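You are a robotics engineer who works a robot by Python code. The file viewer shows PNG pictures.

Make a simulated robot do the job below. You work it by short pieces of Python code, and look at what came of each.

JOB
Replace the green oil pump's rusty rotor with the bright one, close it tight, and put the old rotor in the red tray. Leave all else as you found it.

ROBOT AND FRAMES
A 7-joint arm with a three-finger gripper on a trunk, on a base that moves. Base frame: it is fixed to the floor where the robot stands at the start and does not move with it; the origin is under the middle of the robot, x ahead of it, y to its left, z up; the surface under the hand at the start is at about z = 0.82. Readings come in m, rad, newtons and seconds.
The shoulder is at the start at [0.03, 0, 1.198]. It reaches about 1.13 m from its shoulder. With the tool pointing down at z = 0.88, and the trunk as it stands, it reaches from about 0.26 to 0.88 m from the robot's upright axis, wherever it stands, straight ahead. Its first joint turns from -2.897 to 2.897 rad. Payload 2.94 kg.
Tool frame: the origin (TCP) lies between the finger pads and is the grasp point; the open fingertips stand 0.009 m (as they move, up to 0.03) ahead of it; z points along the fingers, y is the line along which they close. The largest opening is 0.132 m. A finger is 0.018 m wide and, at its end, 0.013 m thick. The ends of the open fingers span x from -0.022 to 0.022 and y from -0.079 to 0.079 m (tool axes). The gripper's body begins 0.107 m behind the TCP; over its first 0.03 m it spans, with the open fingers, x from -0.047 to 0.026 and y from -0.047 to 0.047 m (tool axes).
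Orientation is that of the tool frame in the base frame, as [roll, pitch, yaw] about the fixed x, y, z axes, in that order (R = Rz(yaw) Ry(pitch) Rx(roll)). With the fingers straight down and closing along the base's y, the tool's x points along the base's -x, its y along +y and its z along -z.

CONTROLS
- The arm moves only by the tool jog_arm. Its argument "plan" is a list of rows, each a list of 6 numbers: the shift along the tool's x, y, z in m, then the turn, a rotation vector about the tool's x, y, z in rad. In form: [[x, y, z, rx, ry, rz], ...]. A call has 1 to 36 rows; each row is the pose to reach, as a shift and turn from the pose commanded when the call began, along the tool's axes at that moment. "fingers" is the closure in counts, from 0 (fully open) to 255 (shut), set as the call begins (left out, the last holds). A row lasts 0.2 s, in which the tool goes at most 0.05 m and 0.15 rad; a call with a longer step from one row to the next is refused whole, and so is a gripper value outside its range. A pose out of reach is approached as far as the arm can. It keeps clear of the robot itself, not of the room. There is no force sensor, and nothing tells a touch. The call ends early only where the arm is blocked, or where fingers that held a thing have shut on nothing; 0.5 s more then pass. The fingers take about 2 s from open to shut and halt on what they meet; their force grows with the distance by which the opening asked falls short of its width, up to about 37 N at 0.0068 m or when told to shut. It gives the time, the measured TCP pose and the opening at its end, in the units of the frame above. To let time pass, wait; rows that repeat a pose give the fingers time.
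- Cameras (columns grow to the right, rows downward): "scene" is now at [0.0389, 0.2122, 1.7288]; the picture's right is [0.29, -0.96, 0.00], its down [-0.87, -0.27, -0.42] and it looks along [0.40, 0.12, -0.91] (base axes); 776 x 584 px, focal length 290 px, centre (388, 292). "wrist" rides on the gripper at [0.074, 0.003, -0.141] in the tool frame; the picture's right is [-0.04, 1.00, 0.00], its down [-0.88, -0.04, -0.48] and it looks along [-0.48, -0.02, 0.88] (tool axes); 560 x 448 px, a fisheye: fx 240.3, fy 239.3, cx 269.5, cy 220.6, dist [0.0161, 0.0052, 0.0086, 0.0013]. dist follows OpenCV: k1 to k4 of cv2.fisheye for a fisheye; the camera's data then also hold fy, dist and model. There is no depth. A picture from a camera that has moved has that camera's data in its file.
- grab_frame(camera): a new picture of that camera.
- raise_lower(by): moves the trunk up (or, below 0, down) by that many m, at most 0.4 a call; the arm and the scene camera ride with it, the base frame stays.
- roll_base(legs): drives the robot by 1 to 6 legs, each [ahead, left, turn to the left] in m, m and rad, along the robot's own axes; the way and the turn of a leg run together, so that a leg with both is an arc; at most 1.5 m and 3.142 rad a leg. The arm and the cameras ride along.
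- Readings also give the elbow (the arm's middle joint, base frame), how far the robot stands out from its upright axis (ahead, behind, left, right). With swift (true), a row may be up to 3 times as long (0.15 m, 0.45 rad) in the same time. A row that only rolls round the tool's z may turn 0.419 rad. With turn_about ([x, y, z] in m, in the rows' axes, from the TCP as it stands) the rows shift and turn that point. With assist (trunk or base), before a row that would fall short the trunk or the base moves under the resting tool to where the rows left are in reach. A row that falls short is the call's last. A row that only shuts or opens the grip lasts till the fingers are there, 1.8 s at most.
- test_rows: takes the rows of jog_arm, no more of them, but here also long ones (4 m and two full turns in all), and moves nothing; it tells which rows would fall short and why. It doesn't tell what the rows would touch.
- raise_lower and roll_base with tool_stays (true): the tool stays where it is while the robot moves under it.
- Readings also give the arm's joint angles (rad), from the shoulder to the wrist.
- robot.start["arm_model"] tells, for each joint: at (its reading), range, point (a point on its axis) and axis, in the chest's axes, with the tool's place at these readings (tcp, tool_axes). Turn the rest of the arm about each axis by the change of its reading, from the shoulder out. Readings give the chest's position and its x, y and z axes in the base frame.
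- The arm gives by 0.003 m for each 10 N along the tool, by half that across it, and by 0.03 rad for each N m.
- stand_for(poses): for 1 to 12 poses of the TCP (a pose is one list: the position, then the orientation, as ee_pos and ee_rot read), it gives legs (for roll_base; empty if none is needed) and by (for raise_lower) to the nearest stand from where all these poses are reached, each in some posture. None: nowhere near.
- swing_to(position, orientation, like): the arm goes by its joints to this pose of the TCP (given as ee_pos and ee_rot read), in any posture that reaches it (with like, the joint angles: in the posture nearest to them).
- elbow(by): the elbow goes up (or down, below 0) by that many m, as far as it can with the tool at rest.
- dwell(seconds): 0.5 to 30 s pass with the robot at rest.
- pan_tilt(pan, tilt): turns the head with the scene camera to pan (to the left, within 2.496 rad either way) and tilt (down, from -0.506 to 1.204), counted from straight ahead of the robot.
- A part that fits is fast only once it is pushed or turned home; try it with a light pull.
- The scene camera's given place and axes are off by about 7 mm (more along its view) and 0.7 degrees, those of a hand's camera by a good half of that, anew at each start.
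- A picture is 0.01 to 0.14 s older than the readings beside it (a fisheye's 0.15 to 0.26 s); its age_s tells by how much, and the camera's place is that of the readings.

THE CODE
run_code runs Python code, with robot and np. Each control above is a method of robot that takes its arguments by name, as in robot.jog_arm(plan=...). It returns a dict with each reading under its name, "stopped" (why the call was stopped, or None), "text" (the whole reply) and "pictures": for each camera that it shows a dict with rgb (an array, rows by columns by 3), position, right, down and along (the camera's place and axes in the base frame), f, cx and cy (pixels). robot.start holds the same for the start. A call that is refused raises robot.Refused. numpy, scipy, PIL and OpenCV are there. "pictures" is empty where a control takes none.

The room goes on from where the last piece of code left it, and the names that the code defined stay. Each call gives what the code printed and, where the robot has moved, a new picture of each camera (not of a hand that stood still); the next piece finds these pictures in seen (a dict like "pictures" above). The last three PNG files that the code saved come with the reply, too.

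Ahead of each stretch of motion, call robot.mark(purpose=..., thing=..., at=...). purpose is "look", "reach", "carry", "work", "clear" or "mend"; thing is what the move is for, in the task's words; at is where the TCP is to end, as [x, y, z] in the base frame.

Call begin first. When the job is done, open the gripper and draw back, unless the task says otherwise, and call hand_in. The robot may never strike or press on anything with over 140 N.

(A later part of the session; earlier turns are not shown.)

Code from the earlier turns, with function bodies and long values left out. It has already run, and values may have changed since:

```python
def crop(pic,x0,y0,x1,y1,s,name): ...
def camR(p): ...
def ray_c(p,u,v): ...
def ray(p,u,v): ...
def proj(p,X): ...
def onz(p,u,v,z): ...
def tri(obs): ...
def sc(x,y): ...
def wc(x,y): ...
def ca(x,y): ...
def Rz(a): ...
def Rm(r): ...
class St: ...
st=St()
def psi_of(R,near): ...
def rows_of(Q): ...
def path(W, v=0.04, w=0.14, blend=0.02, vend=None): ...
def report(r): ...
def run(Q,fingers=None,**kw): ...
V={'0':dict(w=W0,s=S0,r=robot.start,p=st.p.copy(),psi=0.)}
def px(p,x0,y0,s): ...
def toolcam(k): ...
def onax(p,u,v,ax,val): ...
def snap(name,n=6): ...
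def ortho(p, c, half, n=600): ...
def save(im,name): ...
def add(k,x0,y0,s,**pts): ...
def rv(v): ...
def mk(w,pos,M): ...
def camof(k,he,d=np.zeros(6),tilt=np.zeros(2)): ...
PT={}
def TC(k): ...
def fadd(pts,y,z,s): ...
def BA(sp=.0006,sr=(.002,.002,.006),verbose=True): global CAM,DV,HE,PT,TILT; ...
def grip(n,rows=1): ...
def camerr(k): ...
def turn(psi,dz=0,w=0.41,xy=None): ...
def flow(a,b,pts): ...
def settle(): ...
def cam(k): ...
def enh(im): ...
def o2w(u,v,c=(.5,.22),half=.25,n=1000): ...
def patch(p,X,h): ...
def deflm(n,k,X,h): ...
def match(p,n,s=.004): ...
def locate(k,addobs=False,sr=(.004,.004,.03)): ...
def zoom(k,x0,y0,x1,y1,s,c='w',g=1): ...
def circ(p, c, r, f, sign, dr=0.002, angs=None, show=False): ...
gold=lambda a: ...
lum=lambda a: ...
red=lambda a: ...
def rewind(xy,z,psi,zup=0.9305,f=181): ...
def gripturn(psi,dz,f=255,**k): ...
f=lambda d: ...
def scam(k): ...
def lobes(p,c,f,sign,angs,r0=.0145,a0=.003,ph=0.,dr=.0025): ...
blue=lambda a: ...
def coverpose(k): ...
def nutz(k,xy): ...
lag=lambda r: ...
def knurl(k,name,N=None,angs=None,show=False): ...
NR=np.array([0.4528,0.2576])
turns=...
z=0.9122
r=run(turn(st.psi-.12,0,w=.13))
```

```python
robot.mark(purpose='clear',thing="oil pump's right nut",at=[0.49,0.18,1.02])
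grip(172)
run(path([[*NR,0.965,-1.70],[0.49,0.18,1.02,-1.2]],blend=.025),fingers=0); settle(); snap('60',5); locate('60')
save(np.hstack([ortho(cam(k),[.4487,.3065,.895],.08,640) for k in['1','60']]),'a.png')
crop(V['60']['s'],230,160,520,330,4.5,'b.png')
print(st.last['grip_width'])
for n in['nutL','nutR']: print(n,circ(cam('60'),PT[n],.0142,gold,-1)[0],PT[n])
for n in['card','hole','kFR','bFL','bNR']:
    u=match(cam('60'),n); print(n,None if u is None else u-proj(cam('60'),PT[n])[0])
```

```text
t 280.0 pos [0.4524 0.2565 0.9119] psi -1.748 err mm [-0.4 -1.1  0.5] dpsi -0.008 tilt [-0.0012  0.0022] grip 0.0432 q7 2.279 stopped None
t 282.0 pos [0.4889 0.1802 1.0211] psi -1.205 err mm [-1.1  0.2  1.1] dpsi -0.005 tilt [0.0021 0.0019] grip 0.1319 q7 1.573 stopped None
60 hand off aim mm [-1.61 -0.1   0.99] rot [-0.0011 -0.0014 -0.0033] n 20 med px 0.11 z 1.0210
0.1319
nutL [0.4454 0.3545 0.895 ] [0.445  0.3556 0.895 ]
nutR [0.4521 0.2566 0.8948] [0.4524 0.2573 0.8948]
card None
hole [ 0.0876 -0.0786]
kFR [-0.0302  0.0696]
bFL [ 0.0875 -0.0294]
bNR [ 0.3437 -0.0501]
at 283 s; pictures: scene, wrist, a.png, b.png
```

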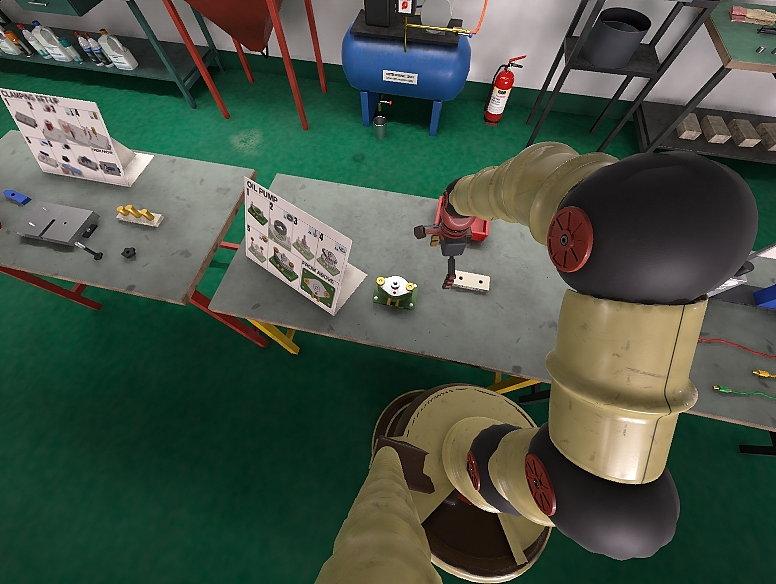

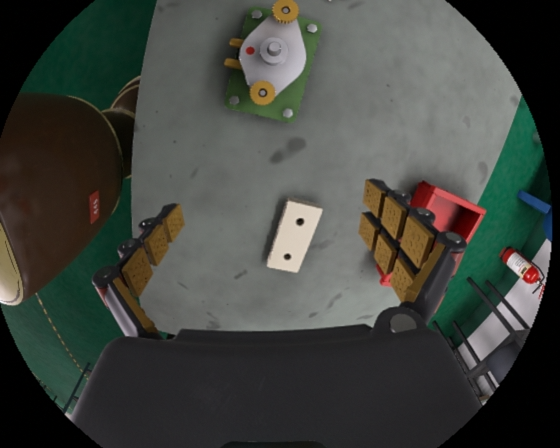

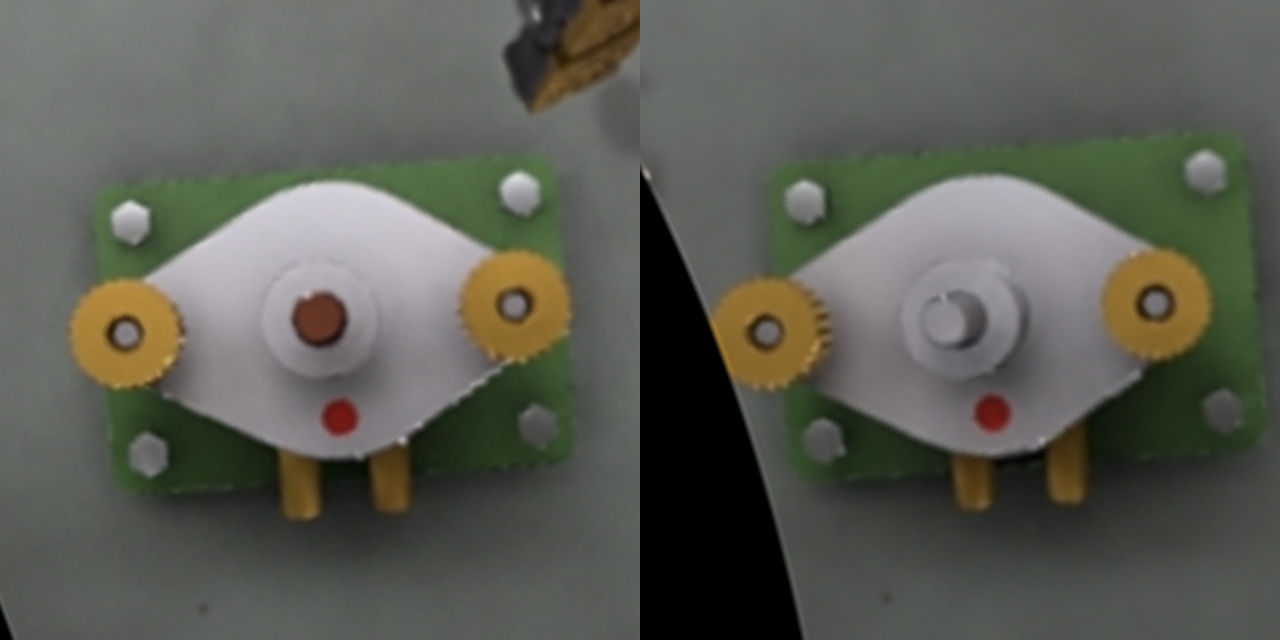

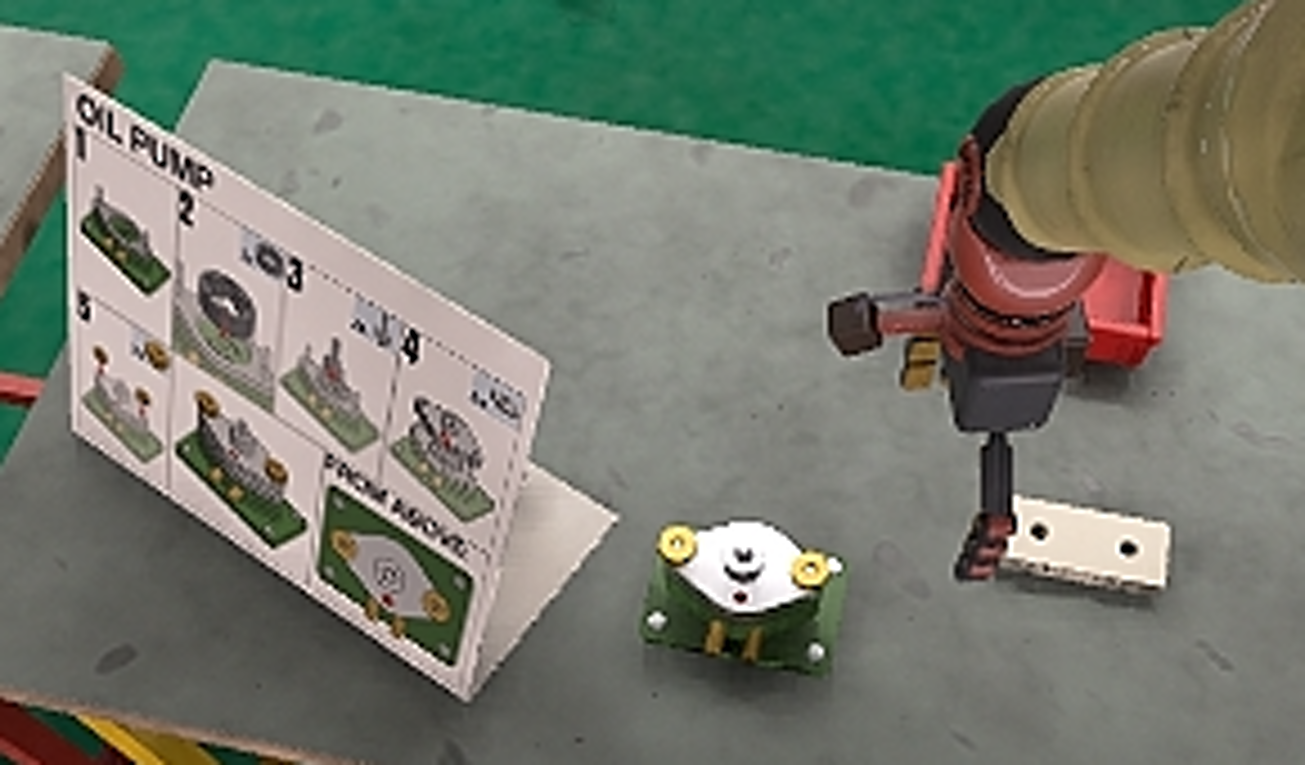

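Request:
hand_in()

```text
Handed in.
```

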